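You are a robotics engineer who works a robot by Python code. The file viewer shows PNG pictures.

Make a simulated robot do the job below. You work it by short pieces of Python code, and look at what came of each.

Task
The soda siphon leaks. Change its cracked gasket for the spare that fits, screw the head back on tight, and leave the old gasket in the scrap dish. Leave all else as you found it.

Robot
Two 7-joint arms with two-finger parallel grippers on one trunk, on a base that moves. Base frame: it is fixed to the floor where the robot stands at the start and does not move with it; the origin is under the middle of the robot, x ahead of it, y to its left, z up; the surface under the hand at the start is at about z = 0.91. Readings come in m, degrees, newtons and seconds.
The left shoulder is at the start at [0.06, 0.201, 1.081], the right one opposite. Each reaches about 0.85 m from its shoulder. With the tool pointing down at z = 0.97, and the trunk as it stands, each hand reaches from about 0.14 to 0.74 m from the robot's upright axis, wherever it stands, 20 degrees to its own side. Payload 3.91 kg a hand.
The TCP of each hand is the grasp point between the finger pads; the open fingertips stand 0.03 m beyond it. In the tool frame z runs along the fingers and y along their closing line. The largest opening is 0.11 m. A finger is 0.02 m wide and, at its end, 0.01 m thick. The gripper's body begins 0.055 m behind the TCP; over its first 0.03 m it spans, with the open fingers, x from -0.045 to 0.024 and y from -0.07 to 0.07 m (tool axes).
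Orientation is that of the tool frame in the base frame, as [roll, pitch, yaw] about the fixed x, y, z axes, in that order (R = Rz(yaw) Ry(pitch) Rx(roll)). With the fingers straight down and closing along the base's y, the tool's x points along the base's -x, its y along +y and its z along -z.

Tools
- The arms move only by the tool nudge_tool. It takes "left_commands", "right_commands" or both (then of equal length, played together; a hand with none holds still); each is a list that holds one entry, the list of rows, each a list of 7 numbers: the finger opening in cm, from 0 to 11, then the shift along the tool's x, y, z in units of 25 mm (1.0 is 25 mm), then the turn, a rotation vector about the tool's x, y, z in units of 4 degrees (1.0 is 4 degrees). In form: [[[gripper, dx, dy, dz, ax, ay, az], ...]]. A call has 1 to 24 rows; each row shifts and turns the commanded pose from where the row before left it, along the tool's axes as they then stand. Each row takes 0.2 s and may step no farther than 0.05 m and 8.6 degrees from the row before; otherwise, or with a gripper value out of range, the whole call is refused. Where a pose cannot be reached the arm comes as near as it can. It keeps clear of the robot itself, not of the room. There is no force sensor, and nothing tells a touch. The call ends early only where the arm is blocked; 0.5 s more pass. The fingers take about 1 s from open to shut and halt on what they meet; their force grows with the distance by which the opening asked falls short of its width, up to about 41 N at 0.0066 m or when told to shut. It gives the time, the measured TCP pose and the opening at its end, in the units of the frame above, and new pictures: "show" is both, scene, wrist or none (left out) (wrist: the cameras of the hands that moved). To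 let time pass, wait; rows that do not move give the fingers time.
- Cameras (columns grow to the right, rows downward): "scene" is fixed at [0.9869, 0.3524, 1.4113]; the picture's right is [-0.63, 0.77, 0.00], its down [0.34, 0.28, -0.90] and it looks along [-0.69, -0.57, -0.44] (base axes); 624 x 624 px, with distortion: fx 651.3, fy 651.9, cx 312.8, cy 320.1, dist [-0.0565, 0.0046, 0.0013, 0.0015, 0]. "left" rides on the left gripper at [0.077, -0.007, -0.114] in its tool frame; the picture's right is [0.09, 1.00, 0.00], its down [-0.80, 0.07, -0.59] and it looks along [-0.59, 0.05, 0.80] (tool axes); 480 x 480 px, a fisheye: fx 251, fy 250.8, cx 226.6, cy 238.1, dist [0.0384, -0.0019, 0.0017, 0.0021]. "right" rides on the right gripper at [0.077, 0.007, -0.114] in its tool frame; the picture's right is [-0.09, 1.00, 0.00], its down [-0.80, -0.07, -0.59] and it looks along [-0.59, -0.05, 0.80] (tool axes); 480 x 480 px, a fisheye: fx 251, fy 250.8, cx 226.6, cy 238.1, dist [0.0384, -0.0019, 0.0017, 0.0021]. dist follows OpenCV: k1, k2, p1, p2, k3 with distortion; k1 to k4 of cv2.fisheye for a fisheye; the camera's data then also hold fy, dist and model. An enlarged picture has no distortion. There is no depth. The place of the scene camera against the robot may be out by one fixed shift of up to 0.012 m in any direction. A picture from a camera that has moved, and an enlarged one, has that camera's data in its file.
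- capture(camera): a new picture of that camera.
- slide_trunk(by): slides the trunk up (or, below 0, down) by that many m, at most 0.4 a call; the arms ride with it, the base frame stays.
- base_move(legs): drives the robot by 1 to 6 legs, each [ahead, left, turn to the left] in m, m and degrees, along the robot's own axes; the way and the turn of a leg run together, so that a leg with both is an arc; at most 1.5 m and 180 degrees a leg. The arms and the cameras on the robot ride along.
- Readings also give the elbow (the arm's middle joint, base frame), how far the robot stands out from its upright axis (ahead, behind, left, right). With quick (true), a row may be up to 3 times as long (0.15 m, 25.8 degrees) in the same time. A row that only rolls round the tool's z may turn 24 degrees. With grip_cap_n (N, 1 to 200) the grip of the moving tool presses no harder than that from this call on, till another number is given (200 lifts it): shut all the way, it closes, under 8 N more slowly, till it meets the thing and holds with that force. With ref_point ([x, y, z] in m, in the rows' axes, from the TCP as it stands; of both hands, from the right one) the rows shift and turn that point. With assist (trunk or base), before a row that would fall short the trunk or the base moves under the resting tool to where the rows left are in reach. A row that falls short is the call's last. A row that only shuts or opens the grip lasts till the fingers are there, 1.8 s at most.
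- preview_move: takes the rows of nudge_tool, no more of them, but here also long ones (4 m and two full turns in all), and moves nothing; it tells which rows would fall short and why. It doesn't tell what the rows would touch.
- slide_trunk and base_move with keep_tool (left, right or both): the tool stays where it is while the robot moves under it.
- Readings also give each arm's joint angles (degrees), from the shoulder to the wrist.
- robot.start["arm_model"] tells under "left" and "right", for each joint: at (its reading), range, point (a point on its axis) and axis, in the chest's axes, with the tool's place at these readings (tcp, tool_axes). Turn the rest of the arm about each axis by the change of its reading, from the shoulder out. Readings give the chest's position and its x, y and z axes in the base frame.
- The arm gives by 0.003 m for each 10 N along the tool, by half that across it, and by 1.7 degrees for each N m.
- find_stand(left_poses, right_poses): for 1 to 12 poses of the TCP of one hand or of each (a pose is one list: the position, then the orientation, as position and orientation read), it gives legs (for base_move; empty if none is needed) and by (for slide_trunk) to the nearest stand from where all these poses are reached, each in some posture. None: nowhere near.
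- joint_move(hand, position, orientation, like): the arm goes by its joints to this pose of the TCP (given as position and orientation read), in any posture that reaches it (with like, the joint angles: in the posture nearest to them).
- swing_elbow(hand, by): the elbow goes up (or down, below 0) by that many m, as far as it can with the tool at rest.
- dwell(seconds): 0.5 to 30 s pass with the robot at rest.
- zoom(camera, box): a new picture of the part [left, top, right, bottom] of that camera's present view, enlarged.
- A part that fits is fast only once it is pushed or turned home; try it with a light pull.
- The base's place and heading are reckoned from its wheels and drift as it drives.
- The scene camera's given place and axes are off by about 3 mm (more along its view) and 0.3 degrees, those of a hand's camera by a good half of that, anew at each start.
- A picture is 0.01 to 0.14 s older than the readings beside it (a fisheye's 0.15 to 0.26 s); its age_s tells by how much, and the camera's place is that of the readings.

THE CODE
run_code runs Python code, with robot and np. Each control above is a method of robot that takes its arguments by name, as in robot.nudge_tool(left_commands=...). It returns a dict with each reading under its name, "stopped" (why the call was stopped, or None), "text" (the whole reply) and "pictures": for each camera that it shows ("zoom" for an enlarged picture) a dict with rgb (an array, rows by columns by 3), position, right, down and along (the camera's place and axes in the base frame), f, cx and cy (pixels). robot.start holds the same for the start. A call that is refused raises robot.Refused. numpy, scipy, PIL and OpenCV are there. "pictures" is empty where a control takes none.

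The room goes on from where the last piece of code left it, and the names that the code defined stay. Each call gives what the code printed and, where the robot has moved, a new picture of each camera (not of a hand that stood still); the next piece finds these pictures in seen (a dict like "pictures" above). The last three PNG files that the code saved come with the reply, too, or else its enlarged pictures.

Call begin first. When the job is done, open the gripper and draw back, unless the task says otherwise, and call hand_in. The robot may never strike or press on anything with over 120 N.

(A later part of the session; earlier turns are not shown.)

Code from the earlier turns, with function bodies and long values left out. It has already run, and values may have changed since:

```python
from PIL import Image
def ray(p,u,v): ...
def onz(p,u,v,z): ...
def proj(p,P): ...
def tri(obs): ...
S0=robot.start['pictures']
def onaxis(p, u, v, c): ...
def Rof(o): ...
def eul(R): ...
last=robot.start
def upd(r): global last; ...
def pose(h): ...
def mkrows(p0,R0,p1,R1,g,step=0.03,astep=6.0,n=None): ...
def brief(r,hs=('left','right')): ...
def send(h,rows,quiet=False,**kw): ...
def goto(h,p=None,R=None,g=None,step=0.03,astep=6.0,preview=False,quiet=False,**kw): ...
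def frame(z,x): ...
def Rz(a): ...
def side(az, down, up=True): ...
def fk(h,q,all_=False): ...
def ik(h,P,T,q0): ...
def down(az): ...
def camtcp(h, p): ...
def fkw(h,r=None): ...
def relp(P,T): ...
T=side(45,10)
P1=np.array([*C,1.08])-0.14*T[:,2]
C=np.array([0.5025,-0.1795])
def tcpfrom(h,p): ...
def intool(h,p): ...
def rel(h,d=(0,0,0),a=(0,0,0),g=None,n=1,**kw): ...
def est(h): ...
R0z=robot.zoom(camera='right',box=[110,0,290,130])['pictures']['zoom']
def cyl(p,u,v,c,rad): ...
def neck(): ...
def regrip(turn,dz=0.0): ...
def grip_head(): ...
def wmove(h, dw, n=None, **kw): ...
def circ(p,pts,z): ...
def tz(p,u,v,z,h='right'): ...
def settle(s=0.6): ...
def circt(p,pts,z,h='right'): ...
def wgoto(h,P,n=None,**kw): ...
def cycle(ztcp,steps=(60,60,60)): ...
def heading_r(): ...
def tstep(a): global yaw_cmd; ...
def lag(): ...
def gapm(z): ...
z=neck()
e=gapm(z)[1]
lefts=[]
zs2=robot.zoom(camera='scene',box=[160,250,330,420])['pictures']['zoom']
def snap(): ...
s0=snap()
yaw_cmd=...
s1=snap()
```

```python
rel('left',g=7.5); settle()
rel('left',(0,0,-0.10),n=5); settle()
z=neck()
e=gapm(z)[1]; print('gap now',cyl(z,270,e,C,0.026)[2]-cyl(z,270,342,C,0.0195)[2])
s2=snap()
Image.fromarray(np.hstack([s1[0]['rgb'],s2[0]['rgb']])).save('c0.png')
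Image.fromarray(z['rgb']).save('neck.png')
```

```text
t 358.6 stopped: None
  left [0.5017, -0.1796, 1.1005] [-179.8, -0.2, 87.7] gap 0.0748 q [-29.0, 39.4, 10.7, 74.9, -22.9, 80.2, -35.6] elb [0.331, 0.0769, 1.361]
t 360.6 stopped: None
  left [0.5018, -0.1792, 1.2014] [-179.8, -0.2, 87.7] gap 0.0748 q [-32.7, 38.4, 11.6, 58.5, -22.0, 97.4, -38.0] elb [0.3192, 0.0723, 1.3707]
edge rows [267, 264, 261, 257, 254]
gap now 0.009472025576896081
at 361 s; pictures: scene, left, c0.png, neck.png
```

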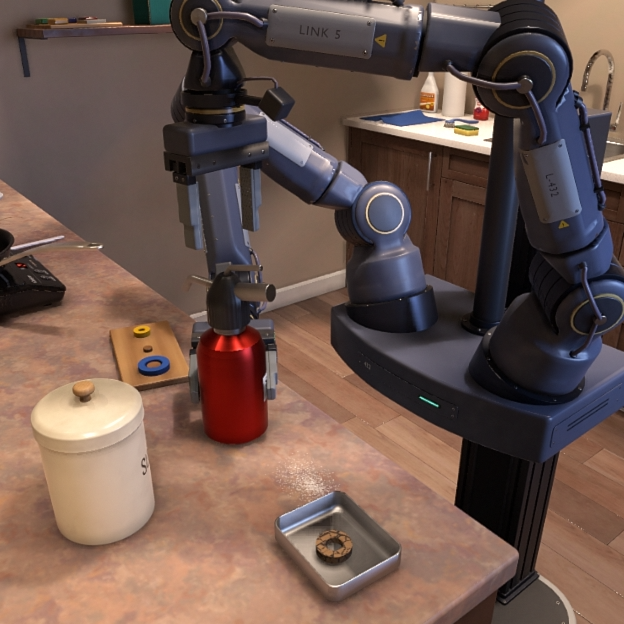

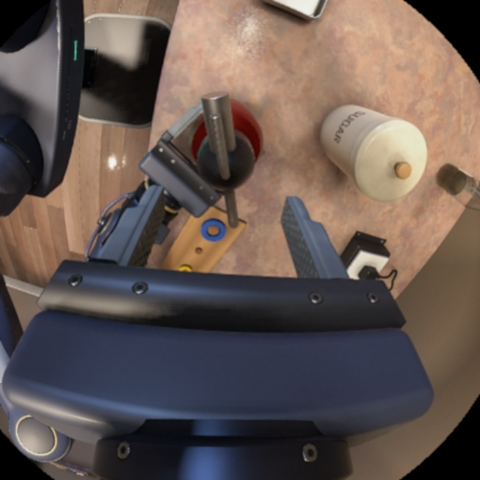

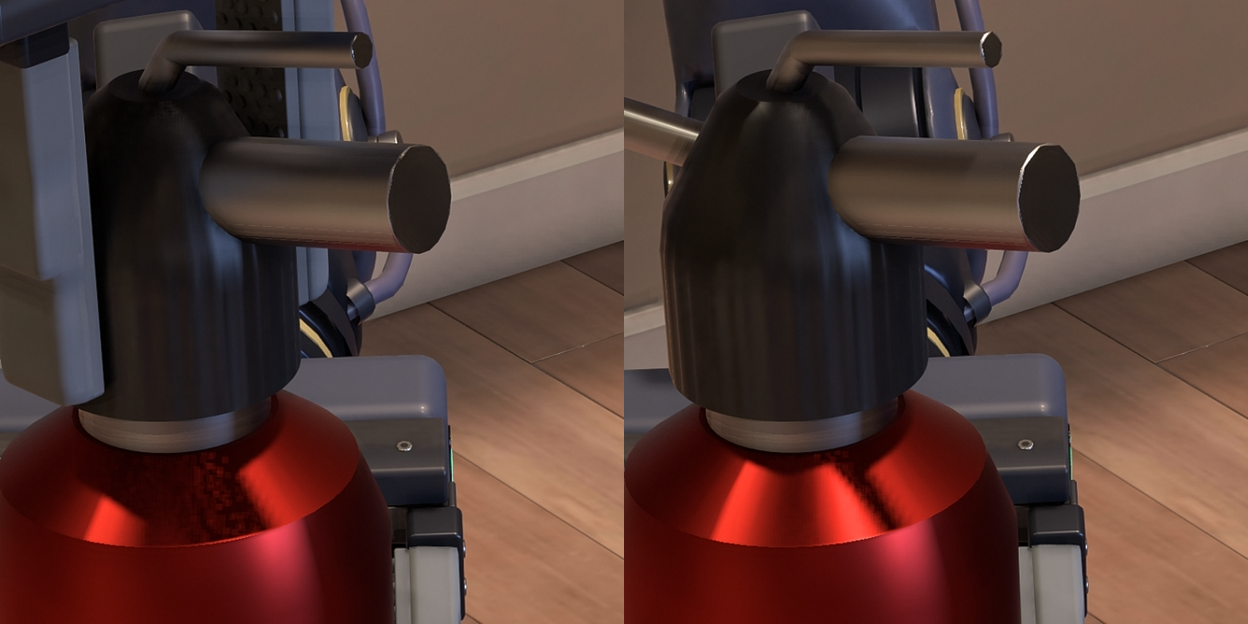

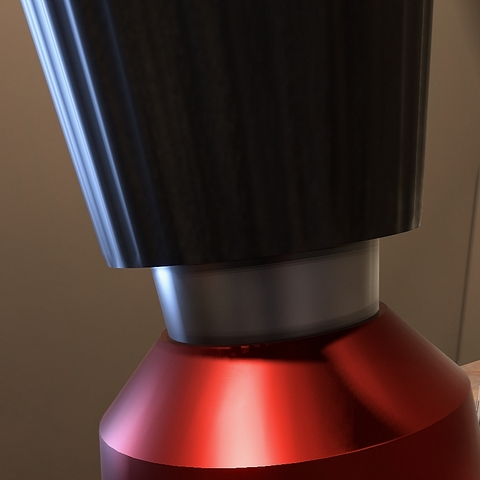

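```python
goto('left',[0.37,0.0,1.25],down(130),g=11)
rel('right',g=11); settle()
rel('right',(0,0,-0.13),n=6)
goto('right',P1,T)
goto('right',[0.36,-0.36,1.23],down(175)); settle(1.0)
f=robot.capture(camera='scene')['pictures']['scene']
Image.fromarray(np.hstack([S0['scene']['rgb'],f['rgb']])).save('cmp.png')
a=robot.zoom(camera='scene',box=[95,235,325,465])['pictures']['zoom']
b=robot.zoom(camera='scene',box=[260,450,420,610])['pictures']['zoom']
Image.fromarray(np.hstack([a['rgb'],b['rgb']])).save('fin.png')
```

```text
t 363.2 stopped: None
  left [0.371, -0.0006, 1.2469] [-179.8, 0.2, 129.8] gap 0.1099 q [-32.5, 0.1, 7.1, 92.6, -15.5, 99.8, 0.1] elb [0.1736, 0.2392, 1.3968]
t 363.9 stopped: None
  right [0.4978, -0.1832, 0.9787] [-179.5, -80.0, 44.5] gap 0.11 q [19.8, 46.1, 18.9, 125.4, 118.0, 46.9, -9.6] elb [0.2581, -0.4714, 1.2737]
t 366.2 stopped: None
  right [0.4063, -0.2725, 1.0006] [-179.5, -79.9, 44.4] gap 0.11 q [37.2, 29.7, 11.9, 135.5, 91.1, 56.1, 4.7] elb [0.1578, -0.4891, 1.3249]
t 367.4 stopped: None
  right [0.4048, -0.2743, 1.1057] [-179.3, -79.8, 44.2] gap 0.11 q [33.7, 6.5, 15.3, 134.8, 85.0, 56.7, 32.6] elb [0.0717, -0.408, 1.3879]
t 373.1 stopped: None
  right [0.3605, -0.3601, 1.228] [179.8, 0.3, 175.1] gap 0.11 q [11.8, 0.9, 29.4, 88.5, -19.7, 96.2, 9.6] elb [0.0449, -0.3833, 1.3956]
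at 374 s; pictures: scene, right, left, cmp.png, fin.png
```

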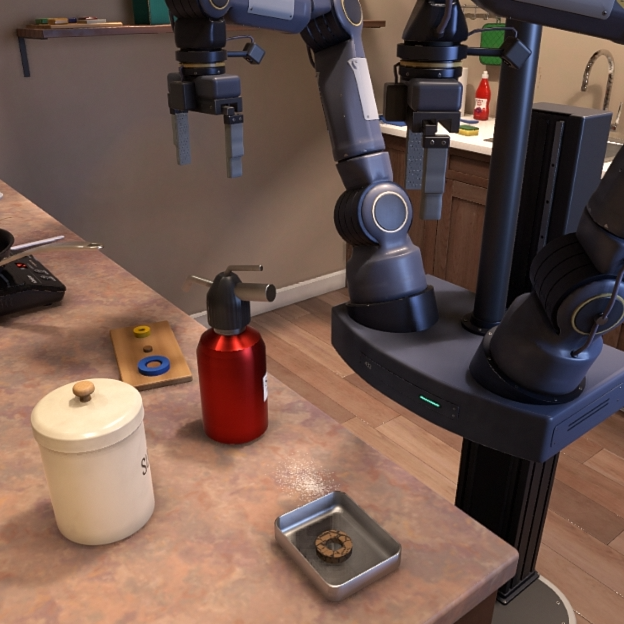

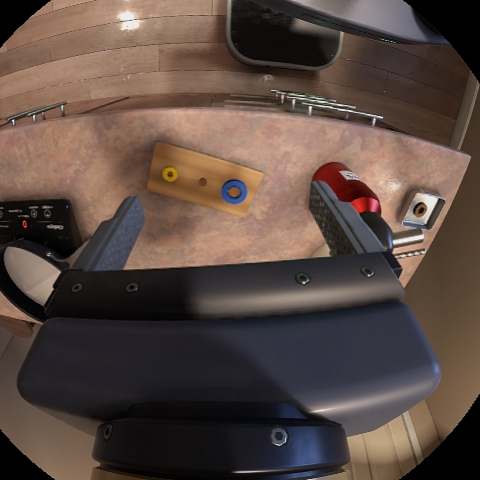

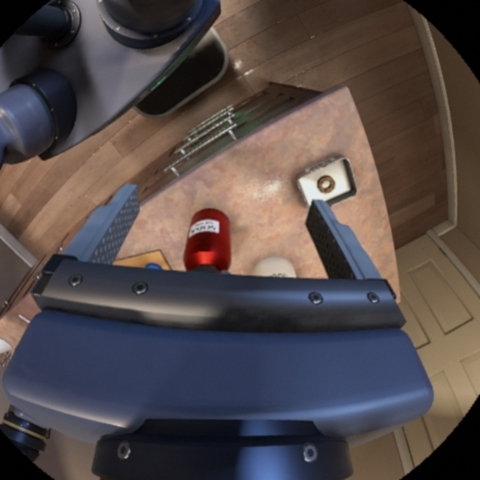

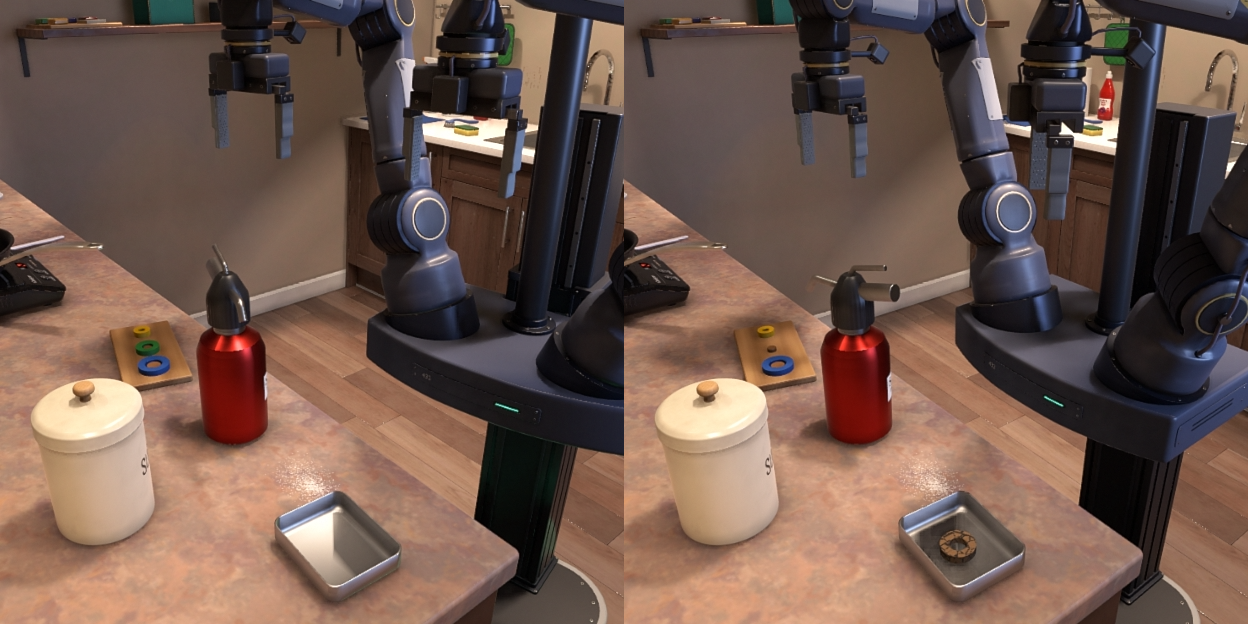

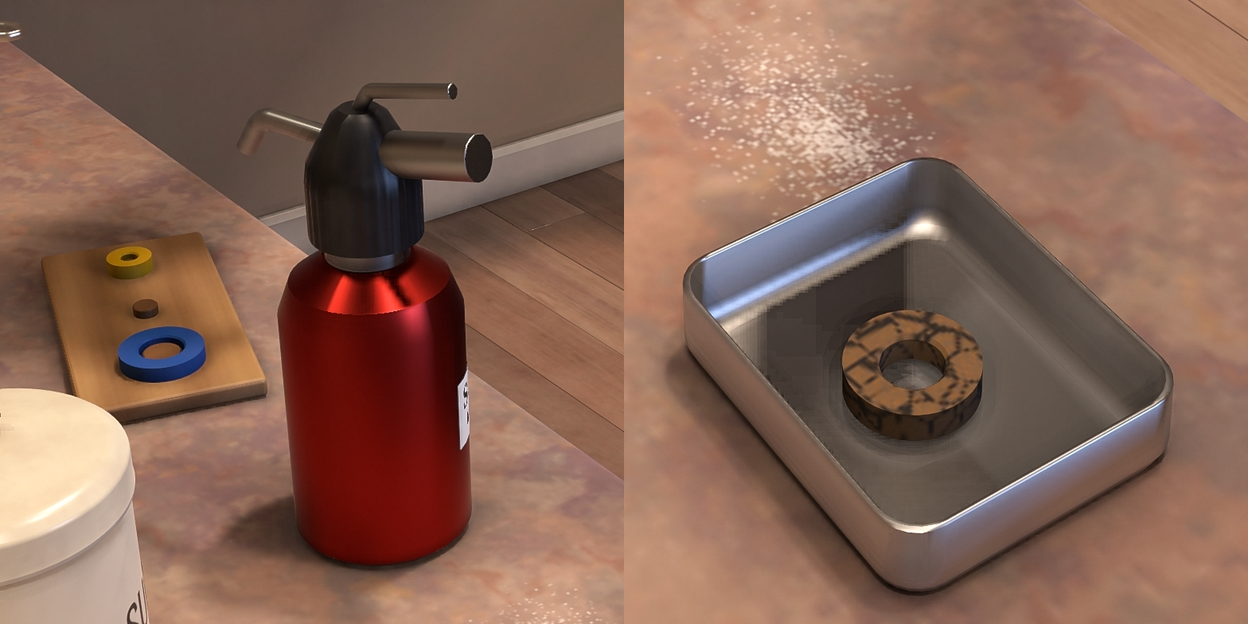

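Request:
hand_in()

```text
Handed in.
```

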